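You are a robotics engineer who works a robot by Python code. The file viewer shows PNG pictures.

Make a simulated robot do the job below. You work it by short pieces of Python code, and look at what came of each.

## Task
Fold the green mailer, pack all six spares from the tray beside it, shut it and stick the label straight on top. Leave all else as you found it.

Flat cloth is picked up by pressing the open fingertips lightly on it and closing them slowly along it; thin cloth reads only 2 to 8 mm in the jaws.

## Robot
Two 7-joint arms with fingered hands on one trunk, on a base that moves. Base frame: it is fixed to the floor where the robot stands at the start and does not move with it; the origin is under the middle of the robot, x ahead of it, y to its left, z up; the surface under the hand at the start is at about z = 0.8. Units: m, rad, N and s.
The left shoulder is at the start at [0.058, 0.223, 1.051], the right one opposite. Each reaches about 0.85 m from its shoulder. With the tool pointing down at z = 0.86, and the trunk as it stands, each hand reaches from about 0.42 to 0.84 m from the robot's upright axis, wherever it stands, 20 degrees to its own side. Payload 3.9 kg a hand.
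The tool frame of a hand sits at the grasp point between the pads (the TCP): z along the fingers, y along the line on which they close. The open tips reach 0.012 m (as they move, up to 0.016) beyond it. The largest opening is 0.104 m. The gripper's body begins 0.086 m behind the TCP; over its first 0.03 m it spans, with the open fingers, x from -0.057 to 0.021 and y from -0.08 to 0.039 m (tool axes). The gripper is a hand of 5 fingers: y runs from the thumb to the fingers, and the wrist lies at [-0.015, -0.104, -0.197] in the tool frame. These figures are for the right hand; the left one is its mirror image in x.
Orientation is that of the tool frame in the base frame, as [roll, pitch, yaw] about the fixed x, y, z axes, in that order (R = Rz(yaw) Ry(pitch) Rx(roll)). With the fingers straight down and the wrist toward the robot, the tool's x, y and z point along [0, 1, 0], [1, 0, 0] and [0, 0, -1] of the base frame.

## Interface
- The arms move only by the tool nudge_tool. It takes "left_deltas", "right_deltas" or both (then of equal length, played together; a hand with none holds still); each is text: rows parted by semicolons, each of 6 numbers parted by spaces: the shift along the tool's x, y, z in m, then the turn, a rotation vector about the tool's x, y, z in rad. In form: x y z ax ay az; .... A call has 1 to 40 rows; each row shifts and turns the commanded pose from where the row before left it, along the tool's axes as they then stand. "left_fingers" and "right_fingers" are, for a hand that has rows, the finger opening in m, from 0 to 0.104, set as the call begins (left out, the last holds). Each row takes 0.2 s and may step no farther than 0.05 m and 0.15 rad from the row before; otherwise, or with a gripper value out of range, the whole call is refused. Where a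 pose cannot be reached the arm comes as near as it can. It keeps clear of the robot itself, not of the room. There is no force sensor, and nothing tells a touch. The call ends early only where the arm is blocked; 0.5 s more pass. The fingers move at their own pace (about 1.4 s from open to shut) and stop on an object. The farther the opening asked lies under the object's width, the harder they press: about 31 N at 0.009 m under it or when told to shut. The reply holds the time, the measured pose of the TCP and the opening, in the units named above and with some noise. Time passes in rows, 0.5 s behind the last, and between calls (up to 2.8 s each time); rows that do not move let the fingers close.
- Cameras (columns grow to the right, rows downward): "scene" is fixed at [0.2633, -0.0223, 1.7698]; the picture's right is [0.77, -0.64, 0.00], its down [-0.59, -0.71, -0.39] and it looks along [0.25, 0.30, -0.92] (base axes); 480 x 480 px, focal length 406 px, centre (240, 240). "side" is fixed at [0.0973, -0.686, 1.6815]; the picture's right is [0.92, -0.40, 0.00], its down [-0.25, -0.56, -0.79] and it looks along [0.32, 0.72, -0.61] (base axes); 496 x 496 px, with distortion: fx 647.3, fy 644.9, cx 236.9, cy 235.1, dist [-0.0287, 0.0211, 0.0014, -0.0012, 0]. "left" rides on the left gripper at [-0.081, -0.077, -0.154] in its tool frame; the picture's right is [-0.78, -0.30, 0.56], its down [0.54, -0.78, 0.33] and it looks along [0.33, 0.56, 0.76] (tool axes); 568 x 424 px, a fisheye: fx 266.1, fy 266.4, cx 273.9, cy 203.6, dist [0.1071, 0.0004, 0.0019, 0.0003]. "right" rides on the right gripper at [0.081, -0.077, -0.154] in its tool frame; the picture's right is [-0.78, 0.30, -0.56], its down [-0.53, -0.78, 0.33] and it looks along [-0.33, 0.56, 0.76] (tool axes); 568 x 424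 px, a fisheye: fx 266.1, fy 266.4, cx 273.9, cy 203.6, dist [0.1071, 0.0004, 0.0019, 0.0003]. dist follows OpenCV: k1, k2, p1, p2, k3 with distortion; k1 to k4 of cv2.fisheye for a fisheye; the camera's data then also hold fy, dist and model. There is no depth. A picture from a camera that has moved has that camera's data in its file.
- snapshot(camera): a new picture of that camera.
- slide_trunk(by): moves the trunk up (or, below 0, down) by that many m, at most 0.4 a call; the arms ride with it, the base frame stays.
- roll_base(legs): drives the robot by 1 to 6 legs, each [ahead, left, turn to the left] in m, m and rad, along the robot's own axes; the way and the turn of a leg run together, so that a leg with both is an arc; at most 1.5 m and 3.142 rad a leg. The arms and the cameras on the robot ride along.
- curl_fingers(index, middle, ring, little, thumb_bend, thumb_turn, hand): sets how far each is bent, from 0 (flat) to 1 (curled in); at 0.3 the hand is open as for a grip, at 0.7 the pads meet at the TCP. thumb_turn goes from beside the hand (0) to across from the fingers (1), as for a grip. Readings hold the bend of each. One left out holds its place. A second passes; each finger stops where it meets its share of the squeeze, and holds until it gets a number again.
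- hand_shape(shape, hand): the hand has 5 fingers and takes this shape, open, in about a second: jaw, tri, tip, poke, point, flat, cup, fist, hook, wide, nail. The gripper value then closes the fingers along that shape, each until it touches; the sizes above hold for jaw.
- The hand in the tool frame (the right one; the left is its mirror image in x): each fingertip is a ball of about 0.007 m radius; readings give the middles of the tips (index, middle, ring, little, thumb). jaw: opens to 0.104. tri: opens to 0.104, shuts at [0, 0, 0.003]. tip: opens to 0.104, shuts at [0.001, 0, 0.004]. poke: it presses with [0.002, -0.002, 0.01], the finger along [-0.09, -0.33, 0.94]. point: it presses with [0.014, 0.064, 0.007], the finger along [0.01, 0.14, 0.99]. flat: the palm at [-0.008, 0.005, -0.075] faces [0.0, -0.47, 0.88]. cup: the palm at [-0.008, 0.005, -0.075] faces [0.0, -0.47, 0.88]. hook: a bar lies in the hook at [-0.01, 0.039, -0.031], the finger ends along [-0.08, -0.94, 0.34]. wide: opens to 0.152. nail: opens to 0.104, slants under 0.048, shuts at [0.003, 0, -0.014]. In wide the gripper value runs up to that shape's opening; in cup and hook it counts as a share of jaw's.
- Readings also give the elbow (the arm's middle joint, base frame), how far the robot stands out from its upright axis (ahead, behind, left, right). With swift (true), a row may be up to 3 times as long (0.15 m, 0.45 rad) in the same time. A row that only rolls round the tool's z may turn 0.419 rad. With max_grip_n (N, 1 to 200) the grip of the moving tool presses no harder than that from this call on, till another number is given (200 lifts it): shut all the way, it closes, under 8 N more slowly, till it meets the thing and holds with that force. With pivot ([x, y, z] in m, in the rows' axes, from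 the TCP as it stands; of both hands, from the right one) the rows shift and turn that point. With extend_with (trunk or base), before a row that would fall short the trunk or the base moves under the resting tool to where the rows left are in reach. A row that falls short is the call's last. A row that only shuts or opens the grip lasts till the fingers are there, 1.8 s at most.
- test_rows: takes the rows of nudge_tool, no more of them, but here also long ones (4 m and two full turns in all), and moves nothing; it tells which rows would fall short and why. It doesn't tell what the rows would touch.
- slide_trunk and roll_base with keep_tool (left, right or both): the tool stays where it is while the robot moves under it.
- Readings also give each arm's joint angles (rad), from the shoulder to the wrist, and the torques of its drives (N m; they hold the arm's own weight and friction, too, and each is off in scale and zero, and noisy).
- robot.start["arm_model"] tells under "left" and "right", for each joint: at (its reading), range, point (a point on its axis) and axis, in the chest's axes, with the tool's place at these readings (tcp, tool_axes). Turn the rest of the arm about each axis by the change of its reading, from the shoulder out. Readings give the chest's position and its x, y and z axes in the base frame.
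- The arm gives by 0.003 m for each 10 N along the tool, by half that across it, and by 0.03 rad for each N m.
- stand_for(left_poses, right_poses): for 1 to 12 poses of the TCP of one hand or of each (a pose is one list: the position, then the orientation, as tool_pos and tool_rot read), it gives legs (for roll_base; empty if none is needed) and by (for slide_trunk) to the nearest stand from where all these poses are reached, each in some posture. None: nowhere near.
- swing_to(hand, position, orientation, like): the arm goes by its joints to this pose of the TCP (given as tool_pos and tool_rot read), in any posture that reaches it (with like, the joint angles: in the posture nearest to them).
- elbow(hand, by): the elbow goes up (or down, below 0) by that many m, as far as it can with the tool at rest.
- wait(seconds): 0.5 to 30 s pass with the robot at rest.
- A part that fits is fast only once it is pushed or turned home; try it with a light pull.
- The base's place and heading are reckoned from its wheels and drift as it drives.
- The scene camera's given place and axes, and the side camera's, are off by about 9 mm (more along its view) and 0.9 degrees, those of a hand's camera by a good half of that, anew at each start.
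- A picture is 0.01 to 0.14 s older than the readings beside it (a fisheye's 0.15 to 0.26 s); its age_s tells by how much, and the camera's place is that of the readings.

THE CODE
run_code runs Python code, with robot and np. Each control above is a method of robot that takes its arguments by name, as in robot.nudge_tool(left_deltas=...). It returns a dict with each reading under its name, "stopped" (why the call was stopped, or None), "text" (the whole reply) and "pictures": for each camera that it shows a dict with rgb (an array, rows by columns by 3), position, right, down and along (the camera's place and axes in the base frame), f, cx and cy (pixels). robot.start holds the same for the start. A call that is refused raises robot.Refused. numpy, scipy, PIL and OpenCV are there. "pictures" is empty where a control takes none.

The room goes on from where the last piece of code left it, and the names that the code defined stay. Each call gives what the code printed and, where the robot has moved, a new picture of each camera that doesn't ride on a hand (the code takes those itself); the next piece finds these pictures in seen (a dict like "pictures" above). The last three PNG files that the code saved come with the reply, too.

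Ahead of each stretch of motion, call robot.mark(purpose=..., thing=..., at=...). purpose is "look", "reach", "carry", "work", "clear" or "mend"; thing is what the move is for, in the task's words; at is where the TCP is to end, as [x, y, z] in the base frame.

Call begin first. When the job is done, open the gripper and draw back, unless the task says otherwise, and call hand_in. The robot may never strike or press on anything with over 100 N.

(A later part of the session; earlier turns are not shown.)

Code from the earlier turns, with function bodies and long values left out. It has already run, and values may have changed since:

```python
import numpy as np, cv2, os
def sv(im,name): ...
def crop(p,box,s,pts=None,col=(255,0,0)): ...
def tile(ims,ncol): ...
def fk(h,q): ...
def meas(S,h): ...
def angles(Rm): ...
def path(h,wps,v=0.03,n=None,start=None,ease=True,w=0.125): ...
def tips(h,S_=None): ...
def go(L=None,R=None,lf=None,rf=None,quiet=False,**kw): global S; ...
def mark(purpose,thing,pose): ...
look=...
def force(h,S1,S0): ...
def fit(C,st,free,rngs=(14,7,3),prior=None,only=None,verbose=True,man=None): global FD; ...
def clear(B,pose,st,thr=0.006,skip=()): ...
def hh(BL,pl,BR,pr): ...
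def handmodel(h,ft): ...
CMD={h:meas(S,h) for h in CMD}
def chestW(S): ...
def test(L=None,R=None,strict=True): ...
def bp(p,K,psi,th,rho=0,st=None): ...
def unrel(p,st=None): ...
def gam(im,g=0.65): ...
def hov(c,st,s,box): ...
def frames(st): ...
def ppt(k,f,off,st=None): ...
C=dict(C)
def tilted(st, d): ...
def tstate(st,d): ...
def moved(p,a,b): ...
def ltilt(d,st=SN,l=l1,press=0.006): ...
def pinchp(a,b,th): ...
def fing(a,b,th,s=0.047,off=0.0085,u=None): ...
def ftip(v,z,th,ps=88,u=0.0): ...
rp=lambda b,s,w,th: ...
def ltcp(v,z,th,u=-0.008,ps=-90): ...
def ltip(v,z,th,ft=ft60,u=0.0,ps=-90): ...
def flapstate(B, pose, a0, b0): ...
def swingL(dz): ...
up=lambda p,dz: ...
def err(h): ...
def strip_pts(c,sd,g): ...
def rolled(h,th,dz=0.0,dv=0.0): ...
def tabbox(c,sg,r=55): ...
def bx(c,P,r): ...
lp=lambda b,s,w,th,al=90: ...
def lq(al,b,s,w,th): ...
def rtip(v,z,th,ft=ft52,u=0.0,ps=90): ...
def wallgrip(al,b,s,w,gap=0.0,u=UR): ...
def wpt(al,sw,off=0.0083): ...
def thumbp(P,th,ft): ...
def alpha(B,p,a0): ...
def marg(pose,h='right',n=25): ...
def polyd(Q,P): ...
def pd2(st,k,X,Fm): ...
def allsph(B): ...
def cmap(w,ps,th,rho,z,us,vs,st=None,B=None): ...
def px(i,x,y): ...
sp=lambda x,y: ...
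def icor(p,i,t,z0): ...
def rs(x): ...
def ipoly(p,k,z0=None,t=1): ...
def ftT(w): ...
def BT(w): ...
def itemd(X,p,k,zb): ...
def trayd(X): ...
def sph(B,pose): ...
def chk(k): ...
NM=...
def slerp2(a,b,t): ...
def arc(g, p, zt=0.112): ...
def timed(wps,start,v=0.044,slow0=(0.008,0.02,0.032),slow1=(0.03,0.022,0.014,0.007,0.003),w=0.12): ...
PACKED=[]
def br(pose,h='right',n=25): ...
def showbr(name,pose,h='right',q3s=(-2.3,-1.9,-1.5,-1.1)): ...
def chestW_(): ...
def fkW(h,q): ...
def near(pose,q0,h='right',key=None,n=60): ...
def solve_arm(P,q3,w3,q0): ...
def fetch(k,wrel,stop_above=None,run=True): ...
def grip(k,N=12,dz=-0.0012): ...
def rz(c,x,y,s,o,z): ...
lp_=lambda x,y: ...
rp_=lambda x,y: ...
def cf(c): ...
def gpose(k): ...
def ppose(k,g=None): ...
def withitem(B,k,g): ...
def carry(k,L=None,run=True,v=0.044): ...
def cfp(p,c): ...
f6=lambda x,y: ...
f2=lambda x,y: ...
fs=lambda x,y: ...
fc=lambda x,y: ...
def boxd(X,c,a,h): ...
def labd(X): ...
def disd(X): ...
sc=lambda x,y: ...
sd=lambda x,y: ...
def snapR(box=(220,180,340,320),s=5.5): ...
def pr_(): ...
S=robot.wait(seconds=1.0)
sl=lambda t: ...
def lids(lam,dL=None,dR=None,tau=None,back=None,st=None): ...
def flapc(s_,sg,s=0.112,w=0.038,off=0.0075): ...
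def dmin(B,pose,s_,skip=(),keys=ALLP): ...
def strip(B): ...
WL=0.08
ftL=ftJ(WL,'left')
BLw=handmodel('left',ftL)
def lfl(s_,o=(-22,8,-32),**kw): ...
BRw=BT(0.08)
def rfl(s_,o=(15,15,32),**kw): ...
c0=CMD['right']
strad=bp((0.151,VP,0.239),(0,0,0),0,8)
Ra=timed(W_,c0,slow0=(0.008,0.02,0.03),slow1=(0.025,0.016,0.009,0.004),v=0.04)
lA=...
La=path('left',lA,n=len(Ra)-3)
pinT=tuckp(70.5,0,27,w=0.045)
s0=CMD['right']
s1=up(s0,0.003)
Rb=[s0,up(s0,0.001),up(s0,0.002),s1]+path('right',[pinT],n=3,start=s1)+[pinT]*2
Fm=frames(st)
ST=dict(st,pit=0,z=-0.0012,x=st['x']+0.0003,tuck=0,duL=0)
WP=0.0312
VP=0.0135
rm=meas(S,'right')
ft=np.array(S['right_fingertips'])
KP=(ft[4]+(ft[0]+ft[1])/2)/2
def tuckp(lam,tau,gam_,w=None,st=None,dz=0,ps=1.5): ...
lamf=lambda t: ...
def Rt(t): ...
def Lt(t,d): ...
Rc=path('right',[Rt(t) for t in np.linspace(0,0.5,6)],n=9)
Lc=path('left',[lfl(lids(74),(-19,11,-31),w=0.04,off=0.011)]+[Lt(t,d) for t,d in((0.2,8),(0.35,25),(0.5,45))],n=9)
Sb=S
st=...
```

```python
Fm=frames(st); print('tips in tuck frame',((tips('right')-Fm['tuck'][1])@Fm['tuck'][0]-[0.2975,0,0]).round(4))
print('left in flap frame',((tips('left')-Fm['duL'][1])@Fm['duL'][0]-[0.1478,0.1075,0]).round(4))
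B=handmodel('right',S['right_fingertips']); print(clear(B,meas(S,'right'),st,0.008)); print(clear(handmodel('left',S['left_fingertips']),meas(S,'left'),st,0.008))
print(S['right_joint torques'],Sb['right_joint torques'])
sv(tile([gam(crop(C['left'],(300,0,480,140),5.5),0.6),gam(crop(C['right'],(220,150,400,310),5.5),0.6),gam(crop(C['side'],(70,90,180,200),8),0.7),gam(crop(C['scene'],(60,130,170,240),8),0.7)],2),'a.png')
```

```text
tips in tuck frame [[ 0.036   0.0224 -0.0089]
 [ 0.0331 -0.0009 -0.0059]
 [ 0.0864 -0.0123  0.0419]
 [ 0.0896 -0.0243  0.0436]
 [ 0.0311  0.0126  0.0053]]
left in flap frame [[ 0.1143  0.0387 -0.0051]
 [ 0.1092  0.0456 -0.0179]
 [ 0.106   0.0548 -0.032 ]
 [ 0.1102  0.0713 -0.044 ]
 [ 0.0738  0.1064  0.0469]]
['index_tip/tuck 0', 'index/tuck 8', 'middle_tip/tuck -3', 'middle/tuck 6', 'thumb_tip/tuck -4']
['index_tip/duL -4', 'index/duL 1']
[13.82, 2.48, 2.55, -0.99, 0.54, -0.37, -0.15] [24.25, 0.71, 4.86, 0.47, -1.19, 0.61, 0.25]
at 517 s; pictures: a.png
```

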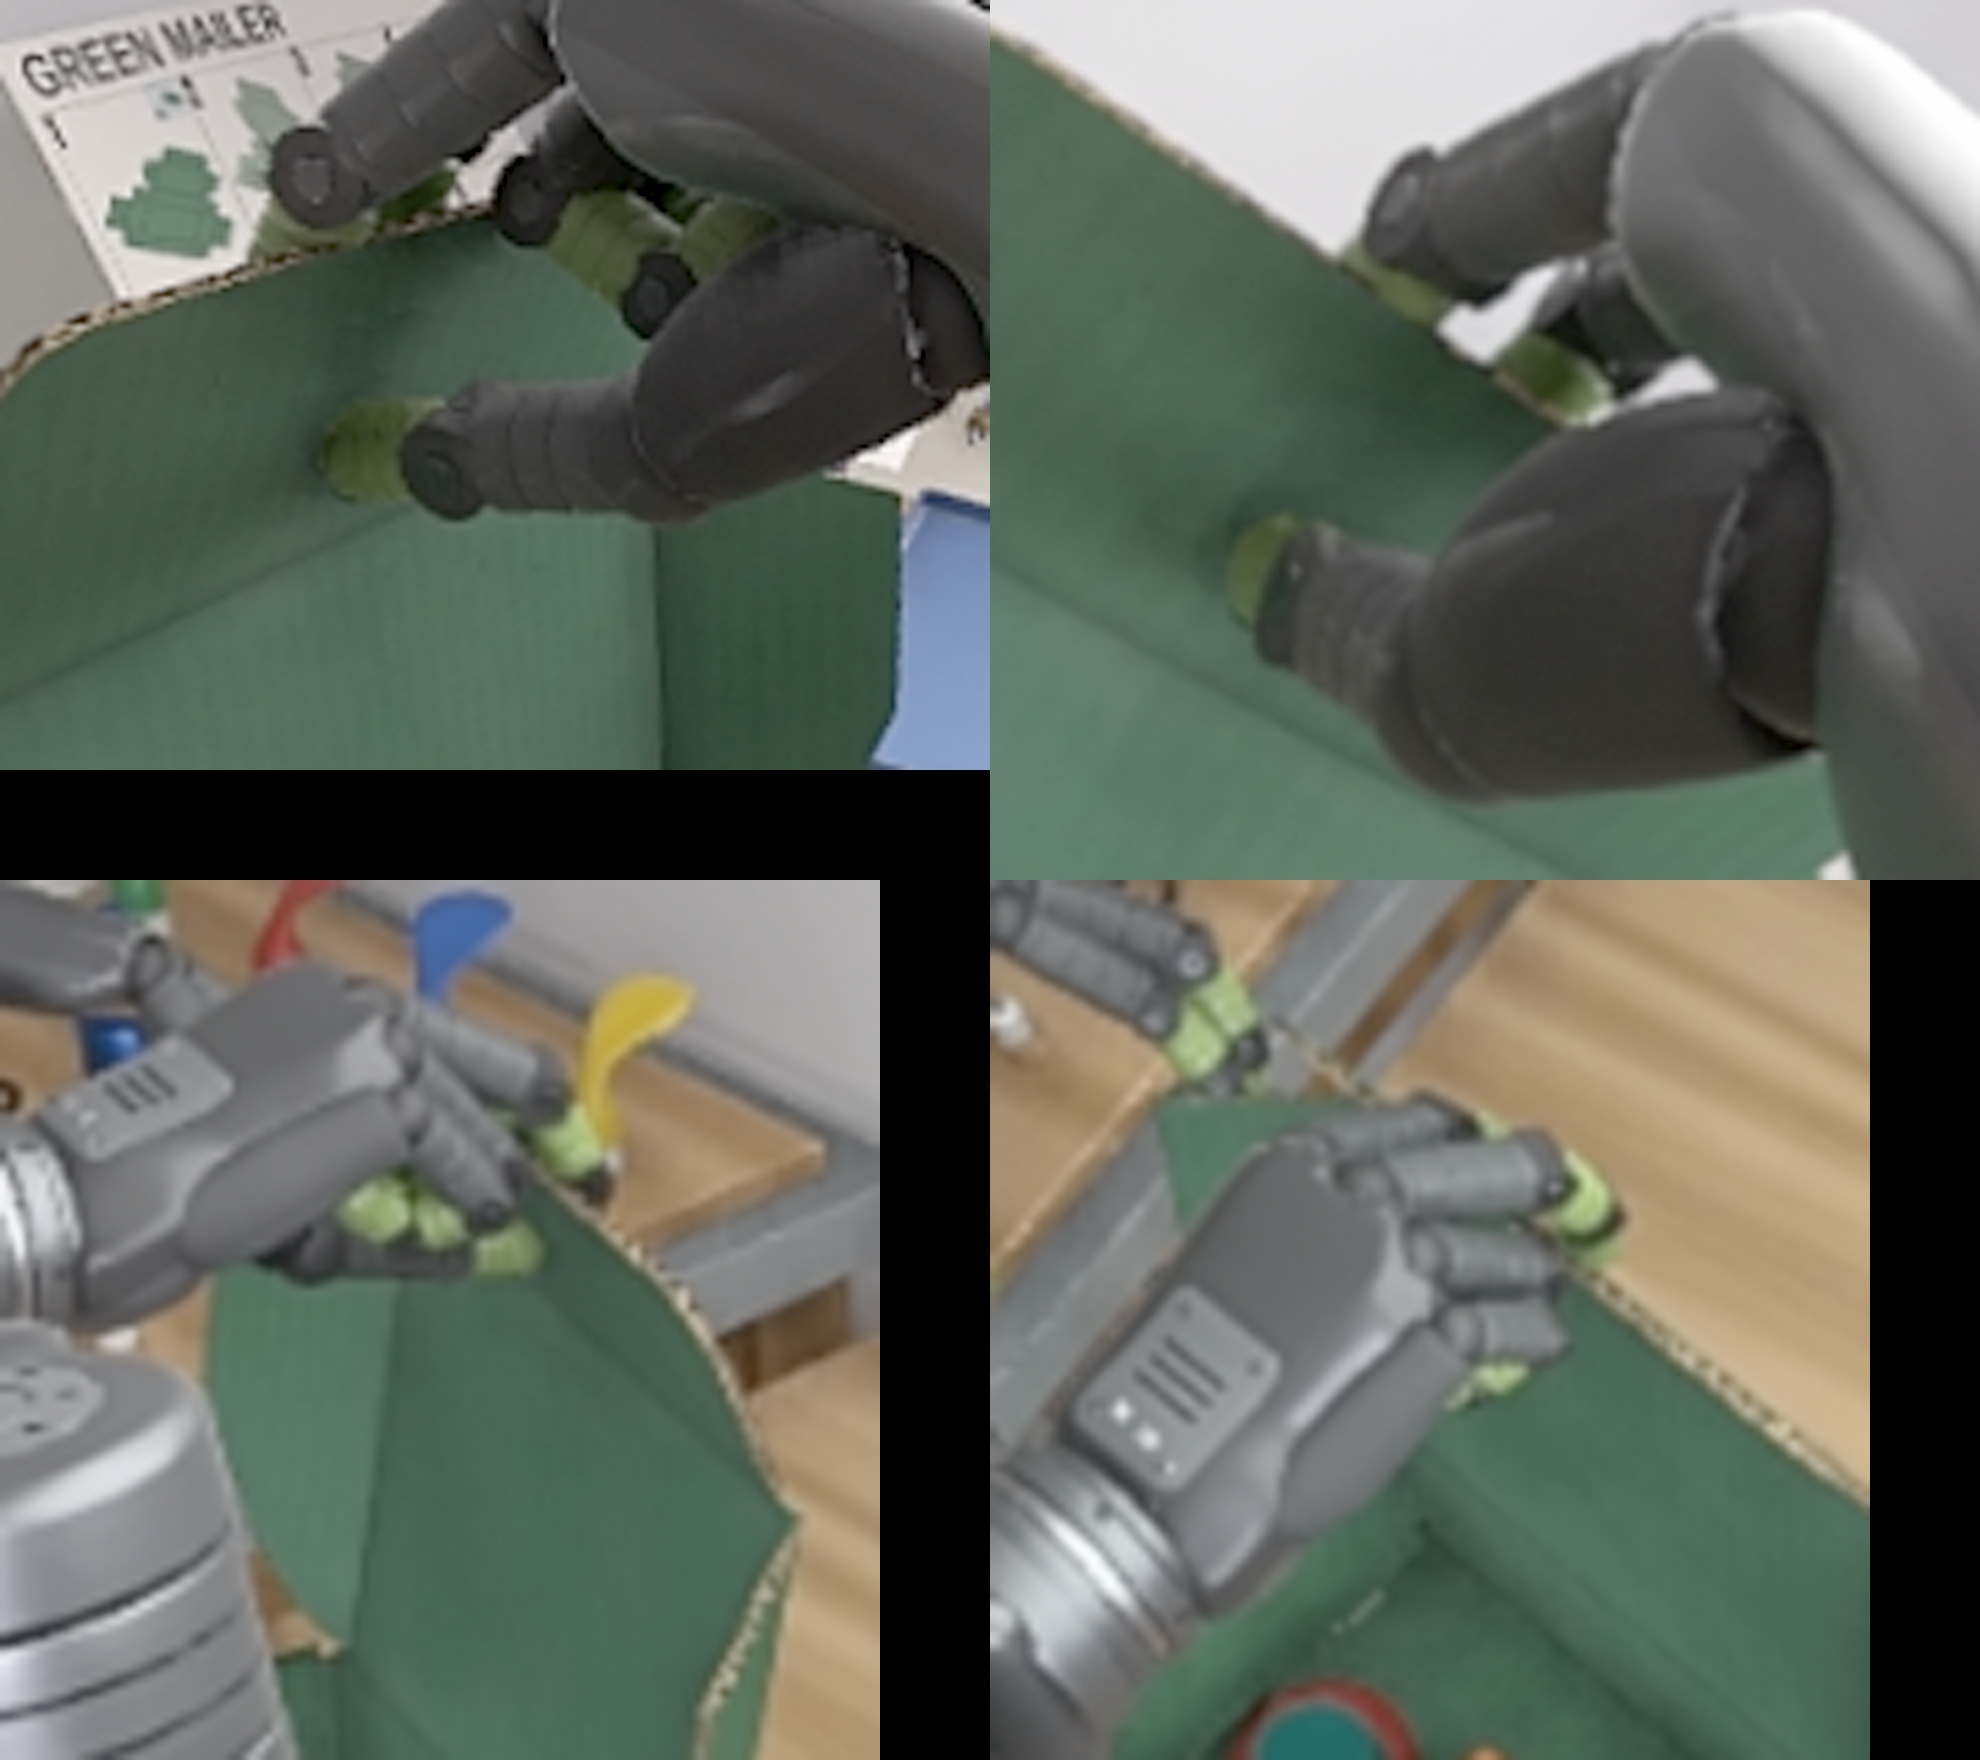

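```python
ST=dict(st,pit=0,z=-0.0012,back=84,lid=-8); WP=0.0325; VP=0.012
ft=np.array(S['right_fingertips']); KP=(ft[4]+(ft[0]+ft[1])/2)/2
K1=[(75,36,28,30),(70,50,28,48),(65,63,28,66),(60,76,27,84),(56,88,27,100)]; K2=[(59,76,27,86),(63,60,27,68),(66,46,27,52)]
fR=lambda k:tuckp(k[0],k[1],k[2],dz=-0.0005,ps=0.5); fL=lambda k:lfl(lids(k[0],k[3]),(-19,11,-31),w=0.04,off=0.0062)
def keyed(K,n):
    K=np.array(K,float); t=np.linspace(0,len(K)-1,n); return np.c_[[np.interp(t,np.arange(len(K)),K[:,j]) for j in range(K.shape[1])]].T
KK=list(keyed(K1,10))+[K1[-1]]+list(keyed([K1[-1]]+K2,7)[1:])
Rc=[fR(k) for k in KK]; Lc=[fL(k) for k in KK]
print(unrel(meas(S,'right')[0]).round(4),unrel(Rc[0][0]).round(4),unrel(tips('left')[0]).round(4),unrel(Lc[0][0]+Lc[0][1]@ftL[0]).round(4),angles(Rc[9][1]))
B=handmodel('right',ft); print([dmin(B,p,lids(k[0],k[3],None,k[1]),keys=('front','topL','topR','lid','duL','duR')) for p,k in list(zip(Rc,KK))[::3]],min(hh(BLw,a,B,b) for a,b in zip(Lc,Rc)))
print([dmin(strip(BLw),p,lids(k[0],k[3],None,k[1]),skip=(('index_tip','duL'),)) for p,k in list(zip(Lc,KK))[::3]])
test(L=Lc,R=Rc)
cP,cRR=chestW(S); 
for p in Rc[::3]:
    m,q=near(p,np.array(S['right_joint angles'])); _,_,P,_=fk('right',q); print(unrel(cP+cRR@P[3]).round(3),unrel(cP+cRR@P[5]).round(3),q.round(2))
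```

```text
[0.1086 0.0134 0.2433] [0.1052 0.0137 0.2425] [0.1014 0.1442 0.1837] [0.0988 0.1452 0.183 ] [-11.1  81.    0. ]
[(0.0222, 'thumb_tip', 'lid'), (0.0221, 'thumb_tip', 'lid'), (0.0221, 'thumb_tip', 'lid'), (0.0112, 'wrist', 'front'), (0.0222, 'thumb_tip', 'lid'), (0.0222, 'thumb_tip', 'lid')] (0.05, 'thumb_tip', 'cam')
[(0.0092, 'index', 'duL'), (0.0098, 'index', 'duL'), (0.0109, 'index', 'duL'), (0.0082, 'middle_tip', 'duL'), (0.0109, 'middle_tip', 'duL'), (0.0098, 'index', 'duL')]
[-0.137 -0.294  0.373] [-0.112 -0.003  0.293] [ 1.56  0.02 -1.84  1.36  0.08 -1.53  1.84]
[-0.142 -0.283  0.35 ] [-0.106 -0.003  0.238] [ 1.5  -0.02 -1.94  1.26 -0.13 -1.56  1.96]
[-0.152 -0.266  0.327] [-0.092 -0.003  0.188] [ 1.43 -0.08 -2.04  1.1  -0.29 -1.58  2.08]
[-0.171 -0.242  0.295] [-0.073 -0.003  0.136] [ 1.33 -0.17 -2.14  0.84 -0.42 -1.59  2.21]
[-0.155 -0.263  0.319] [-0.086 -0.003  0.178] [ 1.41 -0.09 -2.04  1.05 -0.33 -1.56  2.09]
[-0.14  -0.287  0.357] [-0.093 -0.003  0.26 ] [ 1.52 -0.01 -1.89  1.25 -0.04 -1.48  1.9 ]
at 517 s; pictures: scene, side
```

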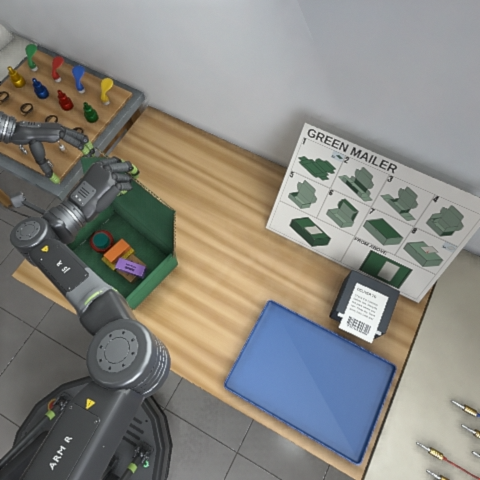

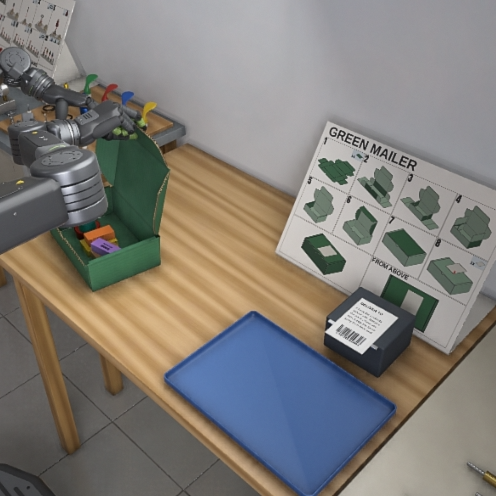

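```python
K1=[(74.5,37,28,31),(69,49,28,48),(63,61,28,66),(58,73,27,84),(53,84,27,100)]; K2=[(57,72,27,86),(61,58,27,68),(65,45,27,52)]
KK=list(keyed(K1,9))+[K1[-1]]+list(keyed([K1[-1]]+K2,6)[1:])
Rc=[fR(k) for k in KK]; Lc=[fL(k) for k in KK]; Rc[0]=up(Rc[0],-0.002)
print(min(dmin(B,p,lids(k[0],k[3],None,k[1]),keys=('front','topL','topR')) for p,k in zip(Rc,KK)),min(hh(BLw,a,B,b) for a,b in zip(Lc,Rc)))
test(L=Lc,R=Rc); mark('work','green mailer',Rc[8]); Sb=S; go(L=Lc[:9],R=Rc[:9]); print(force('right',S,Sb),S['right_fingertips'])
look(n=4); st=fit(C,dict(lids(53,100,None,84)),['x','y','yaw','back','front','lid','tuck','duL','pit','z'],rngs=(20,12,6,3),prior={'back':3,'front':3,'x':0.01,'pit':2,'z':0.002},only=('base','front','back','lid','tuck','duL','duR','outL','outR'))
sv(tile([hov('left',st,2,(60,0,560,424)),hov('right',st,2,(0,0,490,424))],2),'a.png')
```

```text
(0.0362, 'wrist', 'front') (0.052, 'thumb_tip', 'cam')
t 519.7 stopped None chest [-0.57   0.018  0.389] [-0.305, 0.086]
left [0.093  0.1836 0.1774] [-30.2  11.2 -31.3] err mm [-0.9  3.1  1.9] mrad [-6. -1.  7.] w 0.0799 jaw [0.41, 0.39, 0.39, 0.41, 0.39, 0.99] 
   q [1.272, 0.585, -1.089, 0.932, 1.96, -0.99, -0.356] tau [17.36, 0.8, 6.16, 4.28, 1.14, 0.33, -0.04] elb [-0.26  0.41  0.31]
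right [0.1379 0.0569 0.209 ] [-11.6  73.8   0.4] err mm [-0.1  2.3  1.9] mrad [ 3.  3. -2.] w 0.0044 tri [0.67, 0.67, 1.0, 1.0, 0.71, 1.0] 
   q [1.332, -0.093, -1.95, 0.962, -0.468, -1.511, 2.075] tau [16.33, -1.8, 2.78, 0.2, -0.29, -0.03, 0.04] elb [-0.22 -0.16  0.3 ]
[-1.1  3.9  2.8] [[0.0083, 0.0126, 0.0029], [-0.0084, 0.0105, 0.0033], [-0.025, -0.0046, -0.0656], [-0.037, -0.0045, -0.0693], [-0.0006, -0.0011, 0.0012]]
fit {'left': 9, 'right': 25, 'scene': 58, 'side': 16} med 0.28 x=-5.7(1.0) y=67.1(0.7) yaw=-10.7(0.3) back=85.3(1.1) front=83.7(1.0) lid=-30.5(1.9) tuck=79.2(0.9) duL=101.8(0.9) pit=0.4(0.8) z=-2.3(1.1)
at 520 s; pictures: scene, side, a.png
```

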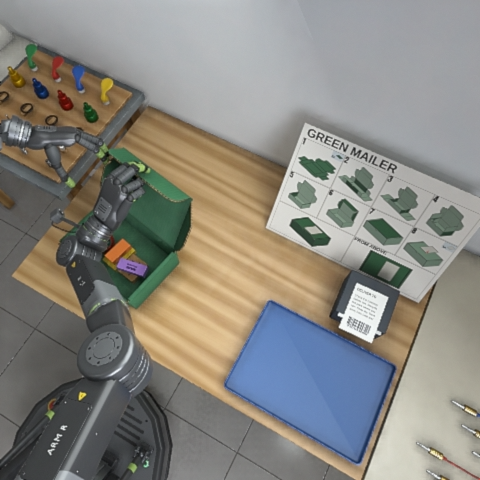

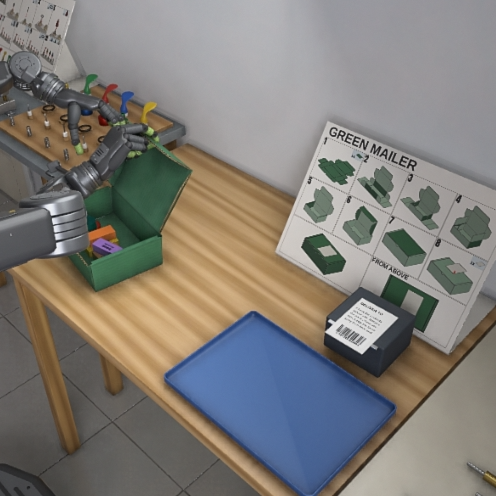

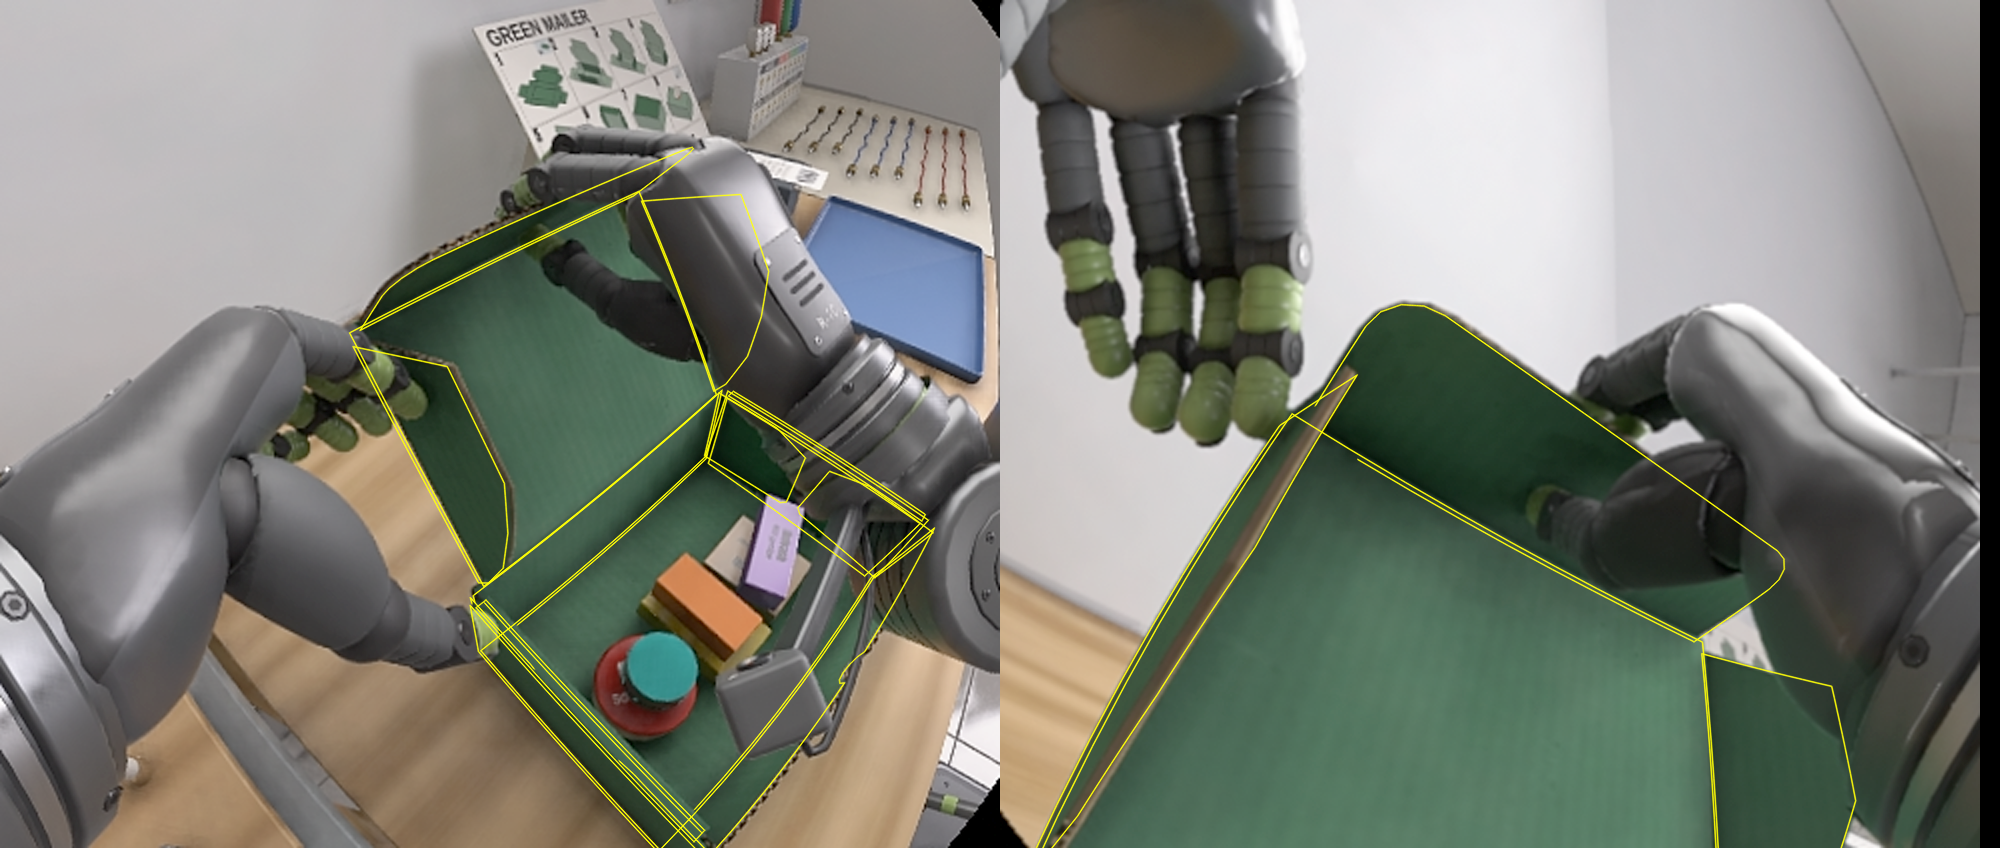

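```python
ST=dict(ST,x=-0.0065,y=0.0685,yaw=-11.0)
K2=[(54,80,28,100),(57,68,28,85),(61,55,28,67),(65,42,28,50)]; KK=keyed(K2,6)[1:]
Rc=[fR(k) for k in KK]; Lc=[fL(k) for k in KK]; Lc.append(lfl(lids(66,50),(-19,11,-31),w=0.04,off=0.012)); Rc.append(Rc[-1])
test(L=Lc,R=Rc); mark('work','green mailer',Rc[-1]); go(L=Lc,R=Rc,quiet=True)
p=CMD['right']; p1=(p[0]+[0.002,0,0.003],p[1]); mark('clear','green mailer',p1); go(R=path('right',[p1],n=3),rf=0.08,max_grip_n=200)
look(n=4); st=fit(C,dict(lids(65,50,None,41)),['x','y','yaw','back','front','lid','tuck','duL','duR'],rngs=(20,12,6,3),prior={'back':3,'front':3,'x':0.01},only=('base','front','back','lid','tuck','duL','duR','outL','outR'))
Fm=frames(st); print('left in flap frame',((tips('left')[0]-Fm['duL'][1])@Fm['duL'][0]-[0.1478,0.1075,0]).round(4))
sv(tile([hov('left',st,2,(60,0,560,424)),hov('right',st,2,(0,0,490,424))],2),'a.png')
```

```text
t 523.7 stopped None chest [-0.569  0.017  0.389] [-0.305, 0.086]
left [0.0886 0.2178 0.1749] [-30.   11.1 -31.2] err mm [-2.1  1.3  1.5] mrad [-5.  1. -2.] w 0.0815 jaw [0.39, 0.39, 0.39, 0.4, 0.39, 0.99] 
   q [1.253, 0.621, -1.051, 0.894, 1.986, -1.042, -0.428] tau [17.25, 2.62, 6.07, 2.79, 0.77, 0.46, -0.02] elb [-0.27  0.42  0.31]
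right [0.1271 0.0566 0.2379] [-10.5  45.   -0.2] err mm [-0.2 -0.2  0.2] mrad [-3.  0. -2.] w 0.0803 tri [0.38, 0.39, 0.95, 0.96, 0.4, 0.99] 
   q [1.428, 0.04, -1.595, 1.258, -0.03, -1.412, 1.634] tau [20.63, -0.79, 5.5, 1.29, -1.17, 0.02, 0.01] elb [-0.21 -0.2   0.34]
fit {'left': 69, 'right': 53, 'scene': 56, 'side': 48} med 0.23 x=-5.2(0.8) y=64.9(0.5) yaw=-10.7(0.1) back=85.5(0.8) front=84.0(0.7) lid=-20.8(1.0) tuck=38.7(0.4) duL=47.4(0.6) duR=46.6(0.8)
left in flap frame [ 0.1111  0.0465 -0.0096]
at 524 s; pictures: scene, side, a.png
```

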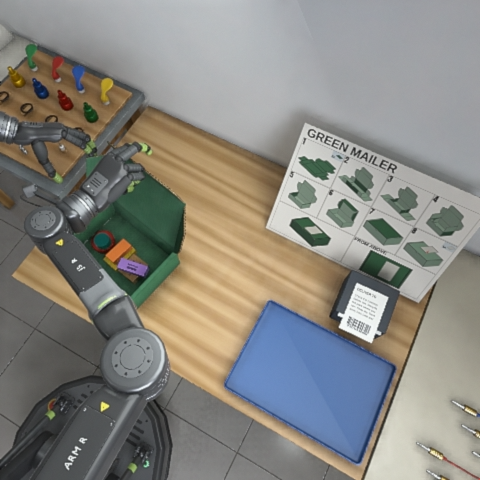

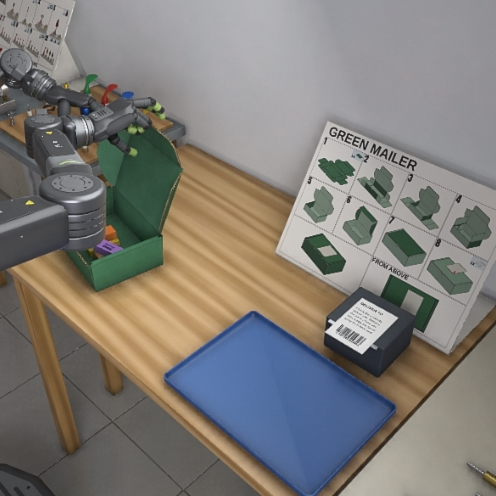

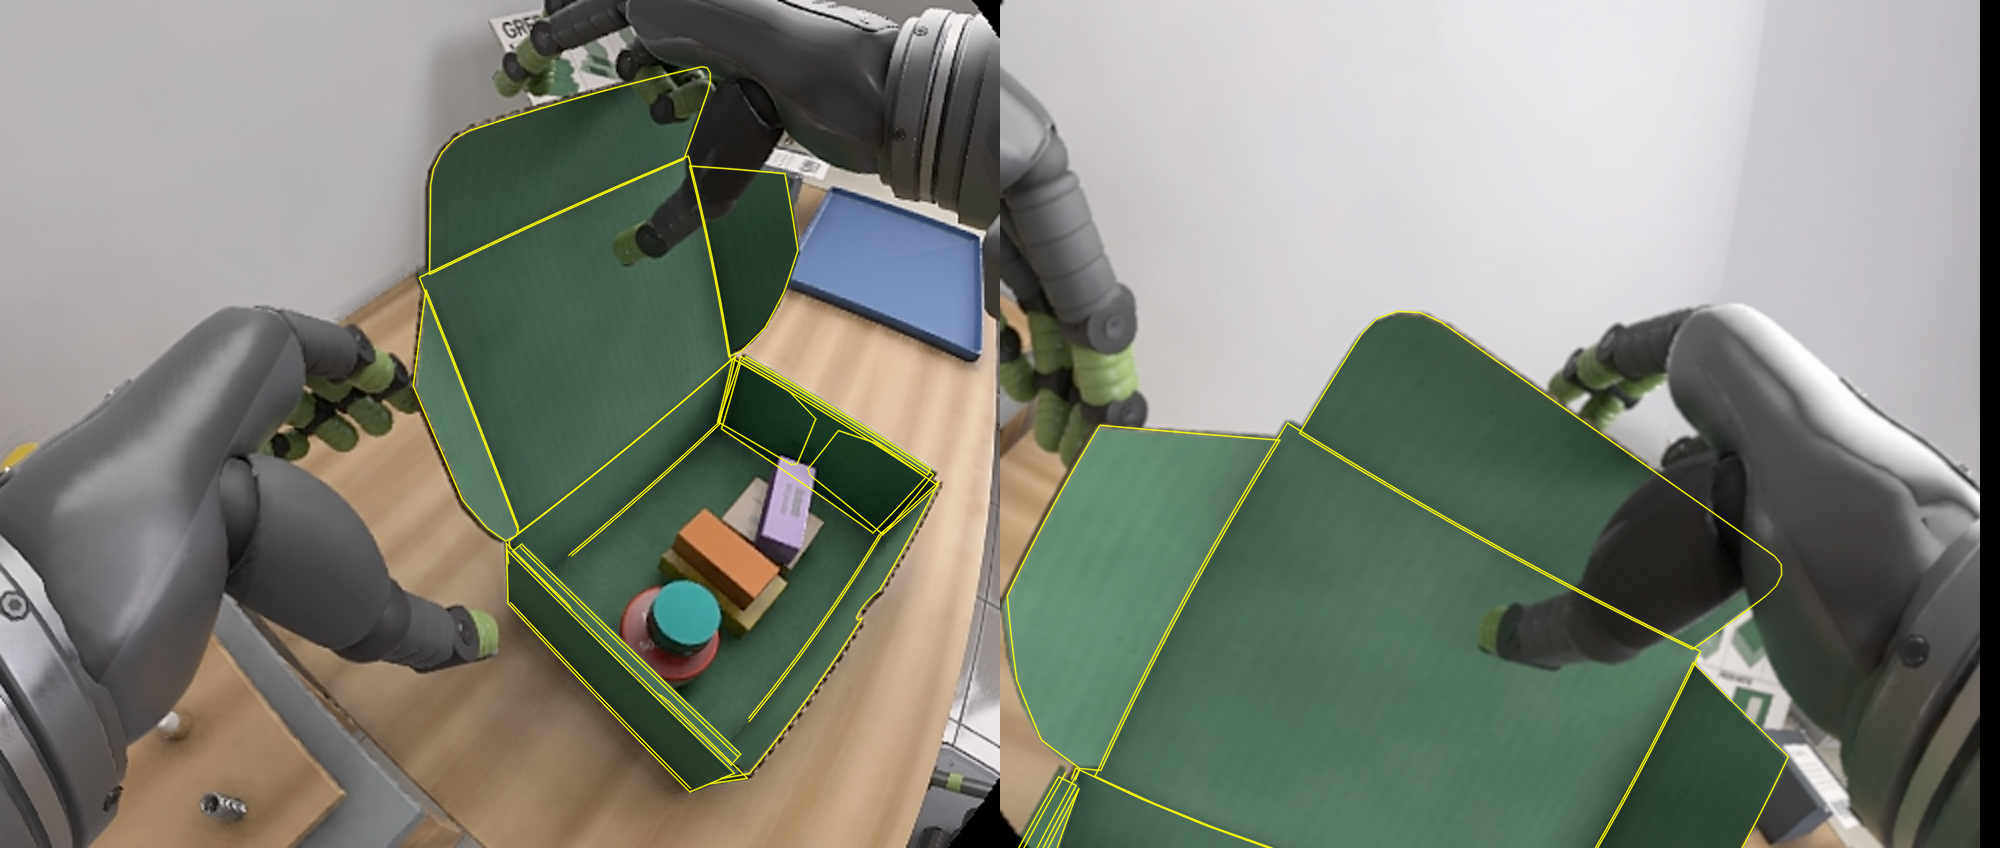

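```python
ST=dict(st,y=st['y']+0.0005); c0=CMD['right']; c0r=unrel(c0[0]); print(c0r)
SA,WA=0.113,0.037
r0=rfl(ST,(15,14,32),s=SA,w=WA,off=0.012); l0=lfl(ST,(-19,11,-31),s=SA,w=WA,off=0.012)
W_=[bp(c0r+[-0.004,-0.012,0.022],(0,0,0),1,43,1),bp(c0r+[-0.012,-0.09,0.032],(0,0,0),5,33,8),bp(c0r+[-0.02,-0.175,0.012],(0,0,0),11,22,20),bp(unrel(r0[0])+[0.004,-0.022,0.016],(0,0,0),14,15,30),r0]
Ra=timed(W_,c0,slow0=(0.008,0.018,0.03),slow1=(0.022,0.014,0.008,0.004),v=0.04); La=path('left',[l0],n=4)
print(len(Ra),[dmin(BRw,q,ST) for q in Ra],[round(float(marg(q)[0]),2) for q in W_])
assert min(dmin(BRw,q,ST)[0] for q in Ra[1:-2])>0.008
test(L=La,R=Ra); mark('reach','green mailer',r0); go(L=La,R=Ra)
look(n=4); st=fit(C,dict(ST),['x','y','yaw','back','front','lid','tuck','duL','duR'],rngs=(10,6,3),prior={'back':3,'front':3,'x':0.01},only=('base','front','back','lid','tuck','duL','duR','outL','outR'))
def inflap(st):
    Fm=frames(st); print('L',((tips('left')[0]-Fm['duL'][1])@Fm['duL'][0]-[0.1478,0.1075,0]).round(4),'R',((tips('right')[0]-Fm['duR'][1])@Fm['duR'][0]-[0.1478,-0.1075,0]).round(4))
inflap(st)
sv(tile([hov('left',st,2,(60,0,560,424)),hov('right',st,2,(0,0,490,424))],2),'a.png')
```

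```text
[0.13182319 0.01608484 0.23770033]
13 [(-0.0001, 'ring', 'tuck'), (0.0104, 'ring', 'tuck'), (0.0155, 'ring', 'tuck'), (0.0181, 'ring', 'tuck'), (0.0248, 'index_tip', 'tuck'), (0.0258, 'index_tip', 'tuck'), (0.0323, 'thumb_tip', 'duR'), (0.0414, 'thumb_tip', 'duR'), (0.0232, 'index_tip', 'duR'), (0.0177, 'index_tip', 'duR'), (0.0108, 'index_tip', 'duR'), (0.0057, 'index_tip', 'duR'), (0.0032, 'index_tip', 'duR')] [0.5, 0.82, 0.79, 0.77, 0.81]
t 527.7 stopped None chest [-0.57   0.016  0.389] [-0.305, 0.086]
left [0.0942 0.2133 0.1739] [-29.8  11.3 -30.9] err mm [-1.3  1.2  1.7] mrad [-1. -6. -2.] w 0.0815 jaw [0.39, 0.39, 0.39, 0.4, 0.39, 0.99] 
   q [1.262, 0.604, -1.049, 0.869, 1.979, -1.037, -0.431] tau [17.84, 2.24, 5.91, 2.98, 0.75, 0.49, -0.01] elb [-0.27  0.41  0.3 ]
right [ 0.0364 -0.1061  0.1692] [ 4.2 13.9 31.8] err mm [-0.9  1.1  0.5] mrad [-4.  2. -4.] w 0.0796 tri [0.39, 0.39, 0.95, 0.96, 0.4, 0.99] 
   q [1.3, 0.878, -1.429, 1.719, 0.927, -0.536, 1.159] tau [17.55, 1.02, 6.98, 1.45, -0.35, 0.9, 0.07] elb [-0.31 -0.44  0.32]
fit {'left': 99, 'right': 140, 'scene': 126, 'side': 61} med 0.23 x=-5.8(0.5) y=67.6(0.5) yaw=-10.8(0.1) back=84.9(0.5) front=86.1(0.3) lid=-20.2(0.8) tuck=38.7(0.4) duL=48.4(0.6) duR=44.1(0.4)
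L [ 0.113   0.0383 -0.0103] R [ 0.1139 -0.0378 -0.0109]
at 528 s; pictures: scene, side, a.png
```

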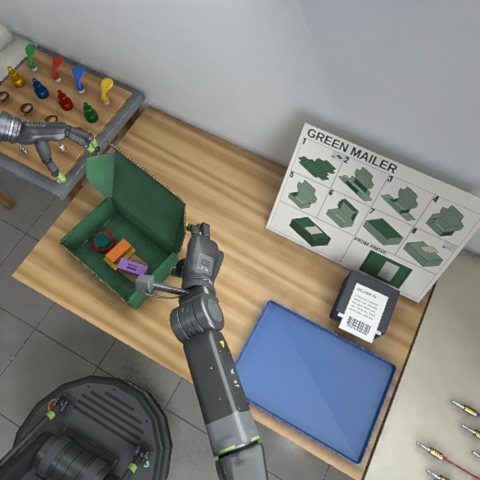

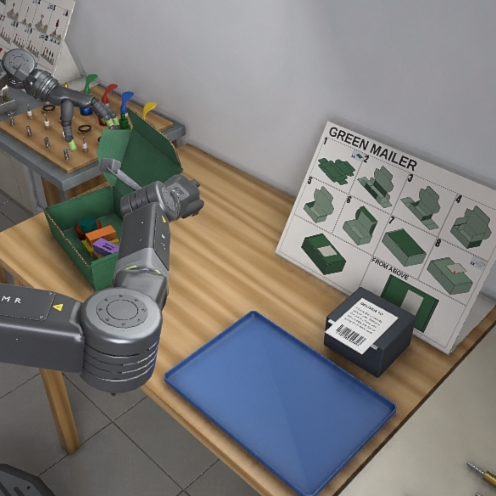

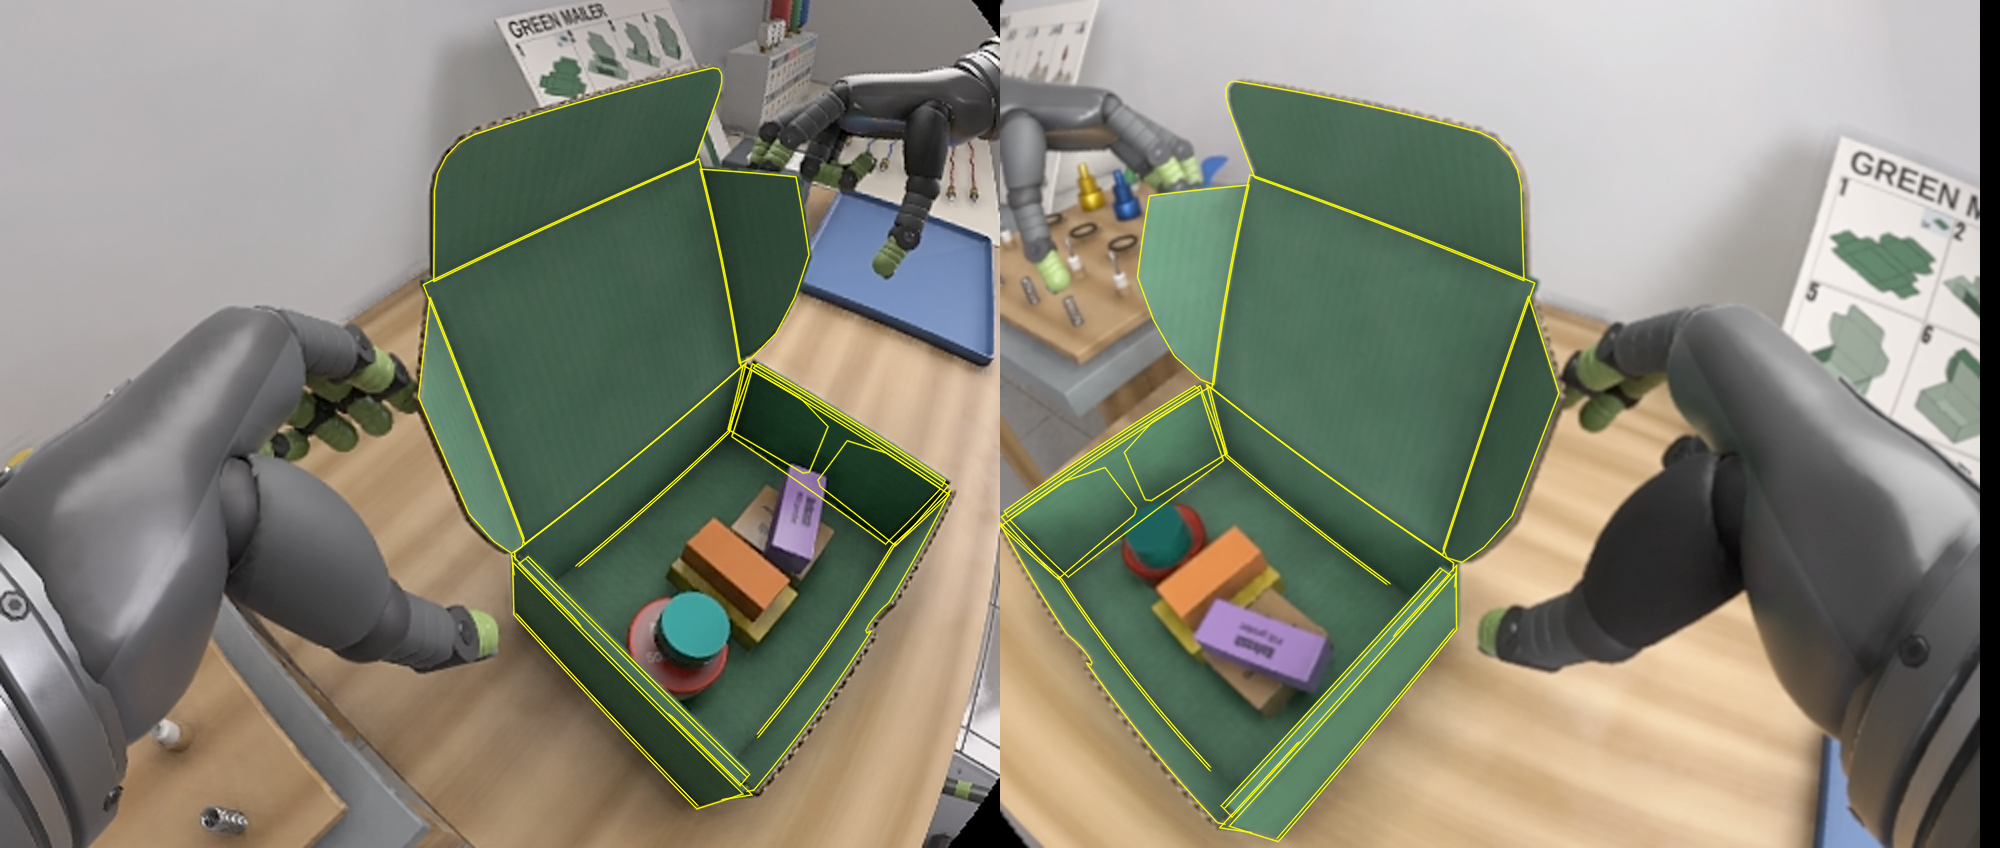

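```python
ST=dict(st)
def AB(k):
    lam,d,back,w,t=k; s_=lids(lam,d,d,39,back)
    return lfl(s_,(-19+9*t,11+4*t,-31-t),s=0.1135,w=w,off=0.0062),rfl(s_,(15-3*t,14+t,32),s=0.1135,w=w,off=0.0062),s_
KA=[(65,48,85,0.038,0),(68,66,85,0.0363,0),(72,85,85,0.0345,0.05),(79,100,85.5,0.033,0.15),(90,102,86,0.033,0.3),(101,102,87,0.033,0.45),(112,102,87,0.033,0.55)]
P=[AB(k) for k in KA]; La=path('left',[p[0] for p in P],n=12); Ra=path('right',[p[1] for p in P],n=12)
KB=[(112,102,87,0.033,0.55),(125,102,87,0.033,0.7),(138,101,87,0.033,0.85),(149,99,87,0.033,1)]; PB=[AB(k) for k in KB]
print([(dmin(strip(BLw),l,s_,skip=(('index_tip','duL'),)),dmin(strip(BRw),r,s_,skip=(('index_tip','duR'),))) for l,r,s_ in P[2::2]+PB[1:]])
test(L=La+[p[0] for p in PB],R=Ra+[p[1] for p in PB]); mark('work','green mailer',Ra[-1]); go(L=La,R=Ra)
look(n=4); st=fit(C,dict(P[-1][2]),['x','y','yaw','back','front','lid','tuck','duL','duR','pit','z'],rngs=(20,12,6,3),prior={'back':3,'front':3,'x':0.015,'pit':2,'z':0.002},only=('base','front','back','lid','tuck','duL','duR','outL','outR')); inflap(st)
sv(tile([hov('left',st,2,(60,0,560,424)),hov('right',st,2,(0,0,490,424))],2),'a.png')
```

```text
[((0.0108, 'index', 'duL'), (0.011, 'middle_tip', 'duR')), ((0.0075, 'index', 'duL'), (0.0085, 'index', 'duR')), ((0.0055, 'index', 'duL'), (0.0063, 'index', 'duR')), ((0.0049, 'index', 'duL'), (0.0055, 'index', 'duR')), ((0.005, 'index', 'duL'), (0.0053, 'index', 'duR')), ((0.0058, 'index', 'duL'), (0.006, 'index', 'duR'))]
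t 530.7 stopped None chest [-0.57   0.016  0.389] [-0.305, 0.086]
left [-0.0171  0.1965  0.155 ] [-24.8  13.4 -31.8] err mm [ 0.7 -0.1  2.1] mrad [-5. -1. -0.] w 0.0815 jaw [0.39, 0.39, 0.39, 0.4, 0.39, 0.99] 
   q [1.051, 0.983, -1.117, 1.611, 1.841, -0.661, -0.035] tau [13.21, 4.64, 7.69, 1.85, 0.46, 0.7, -0.07] elb [-0.36  0.51  0.29]
right [-0.0636 -0.0497  0.1499] [ 2.8 14.1 31.7] err mm [-1.  -0.2 -1.1] mrad [-5.  7.  3.] w 0.0789 tri [0.39, 0.39, 0.95, 0.96, 0.4, 0.99] 
   q [1.065, 0.876, -1.309, 2.096, 0.449, -0.815, 1.557] tau [14.31, 2.08, 6.12, 2.23, -0.79, 0.78, -0.01] elb [-0.33 -0.44  0.28]
fit {'left': 21, 'right': 47, 'scene': 50, 'side': 16} med 0.29 x=-6.0(0.9) y=66.3(0.6) yaw=-10.6(0.2) back=85.3(2.6) front=86.4(0.8) lid=20.2(4.2) tuck=39.3(4.7) duL=137.1(2.2) duR=119.4(3.6) pit=-1.0(0.9) z=-3.2(1.6)
L [ 0.1119  0.0294 -0.0327] R [ 0.1098 -0.041  -0.0206]
at 531 s; pictures: scene, side, a.png
```

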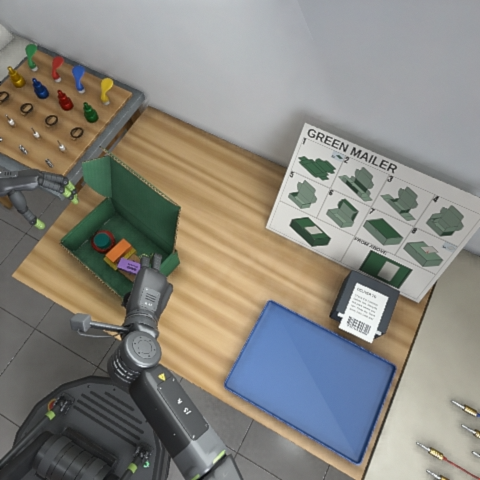

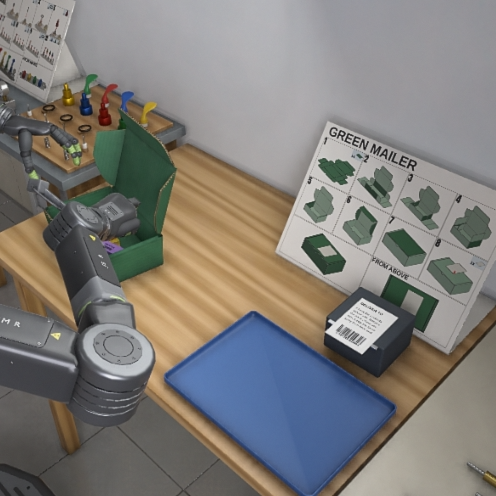

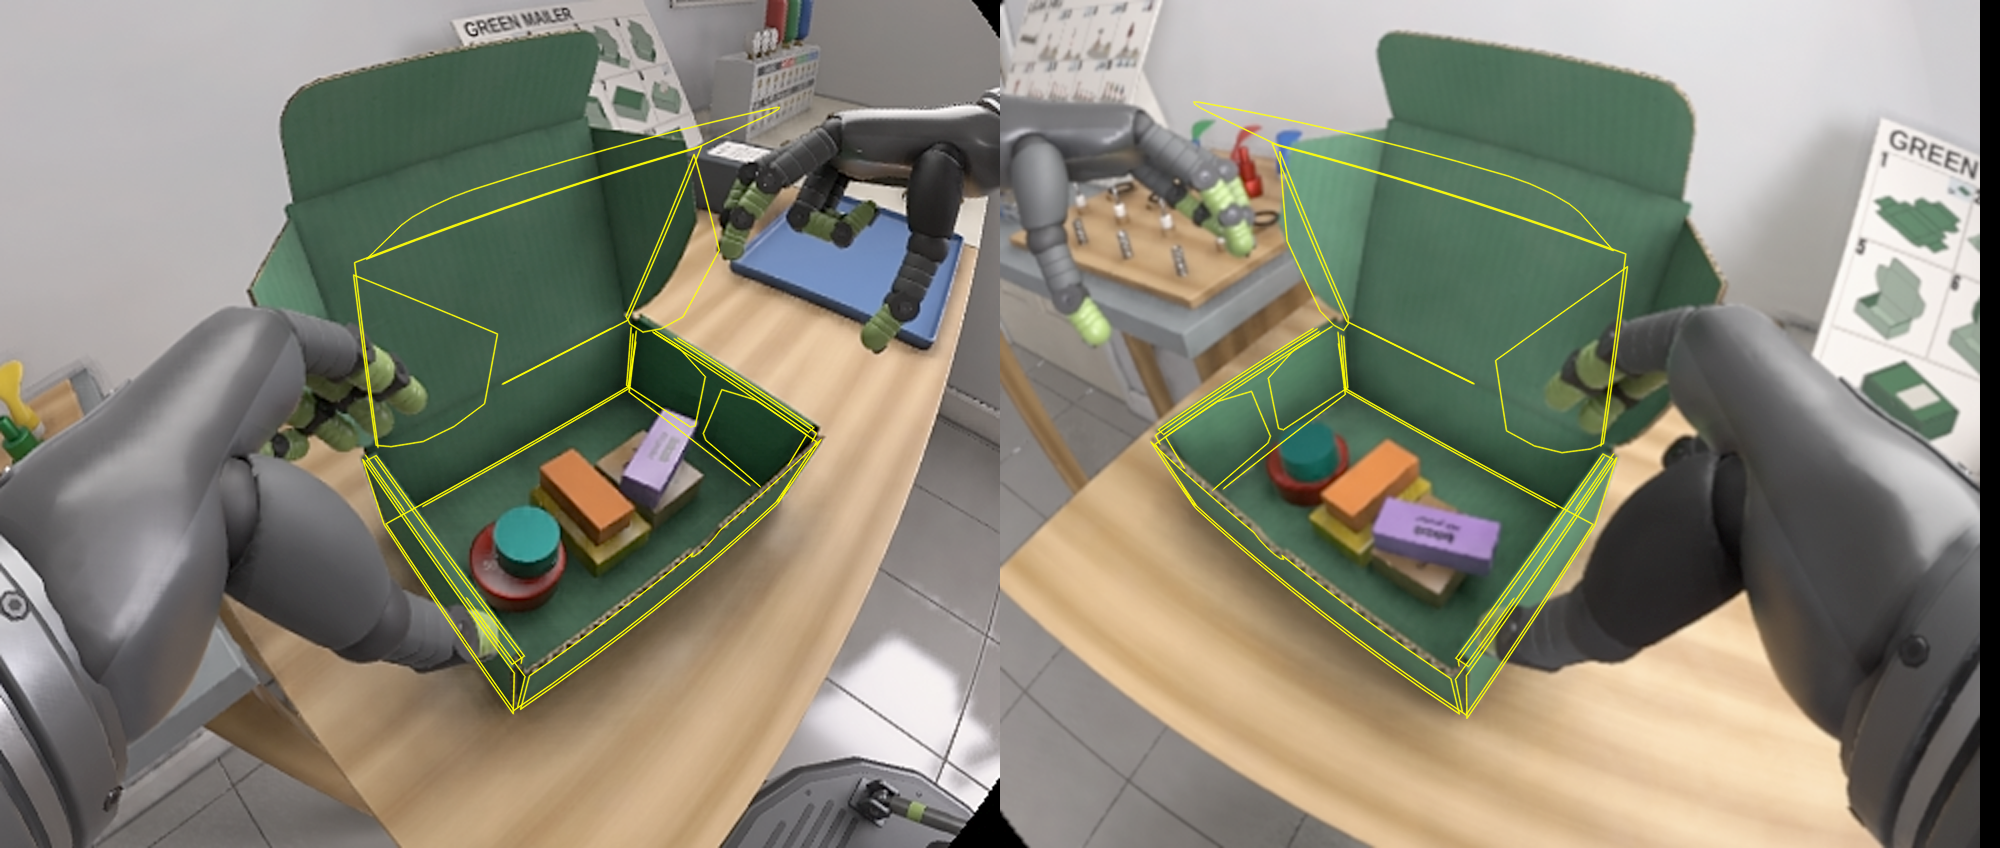

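```python
st=fit(C,dict(lids(76,49,49,39,85)),['x','y','yaw','back','front','lid','tuck','duL','duR'],rngs=(20,12,6,3),prior={'back':3,'front':3,'x':0.01},only=('base','front','back','lid','tuck','duL','duR','outL','outR'))
sv(tile([hov('left',st,2,(60,0,560,424)),hov('right',st,2,(0,0,490,424))],2),'a.png')
```

```text
fit {'left': 90, 'right': 108, 'scene': 83, 'side': 65} med 0.29 x=-6.4(0.7) y=67.0(0.5) yaw=-10.6(0.1) back=84.8(0.6) front=85.5(0.4) lid=-14.6(0.9) tuck=40.8(0.5) duL=54.7(1.1) duR=54.1(0.6)
at 531 s; pictures: a.png
```

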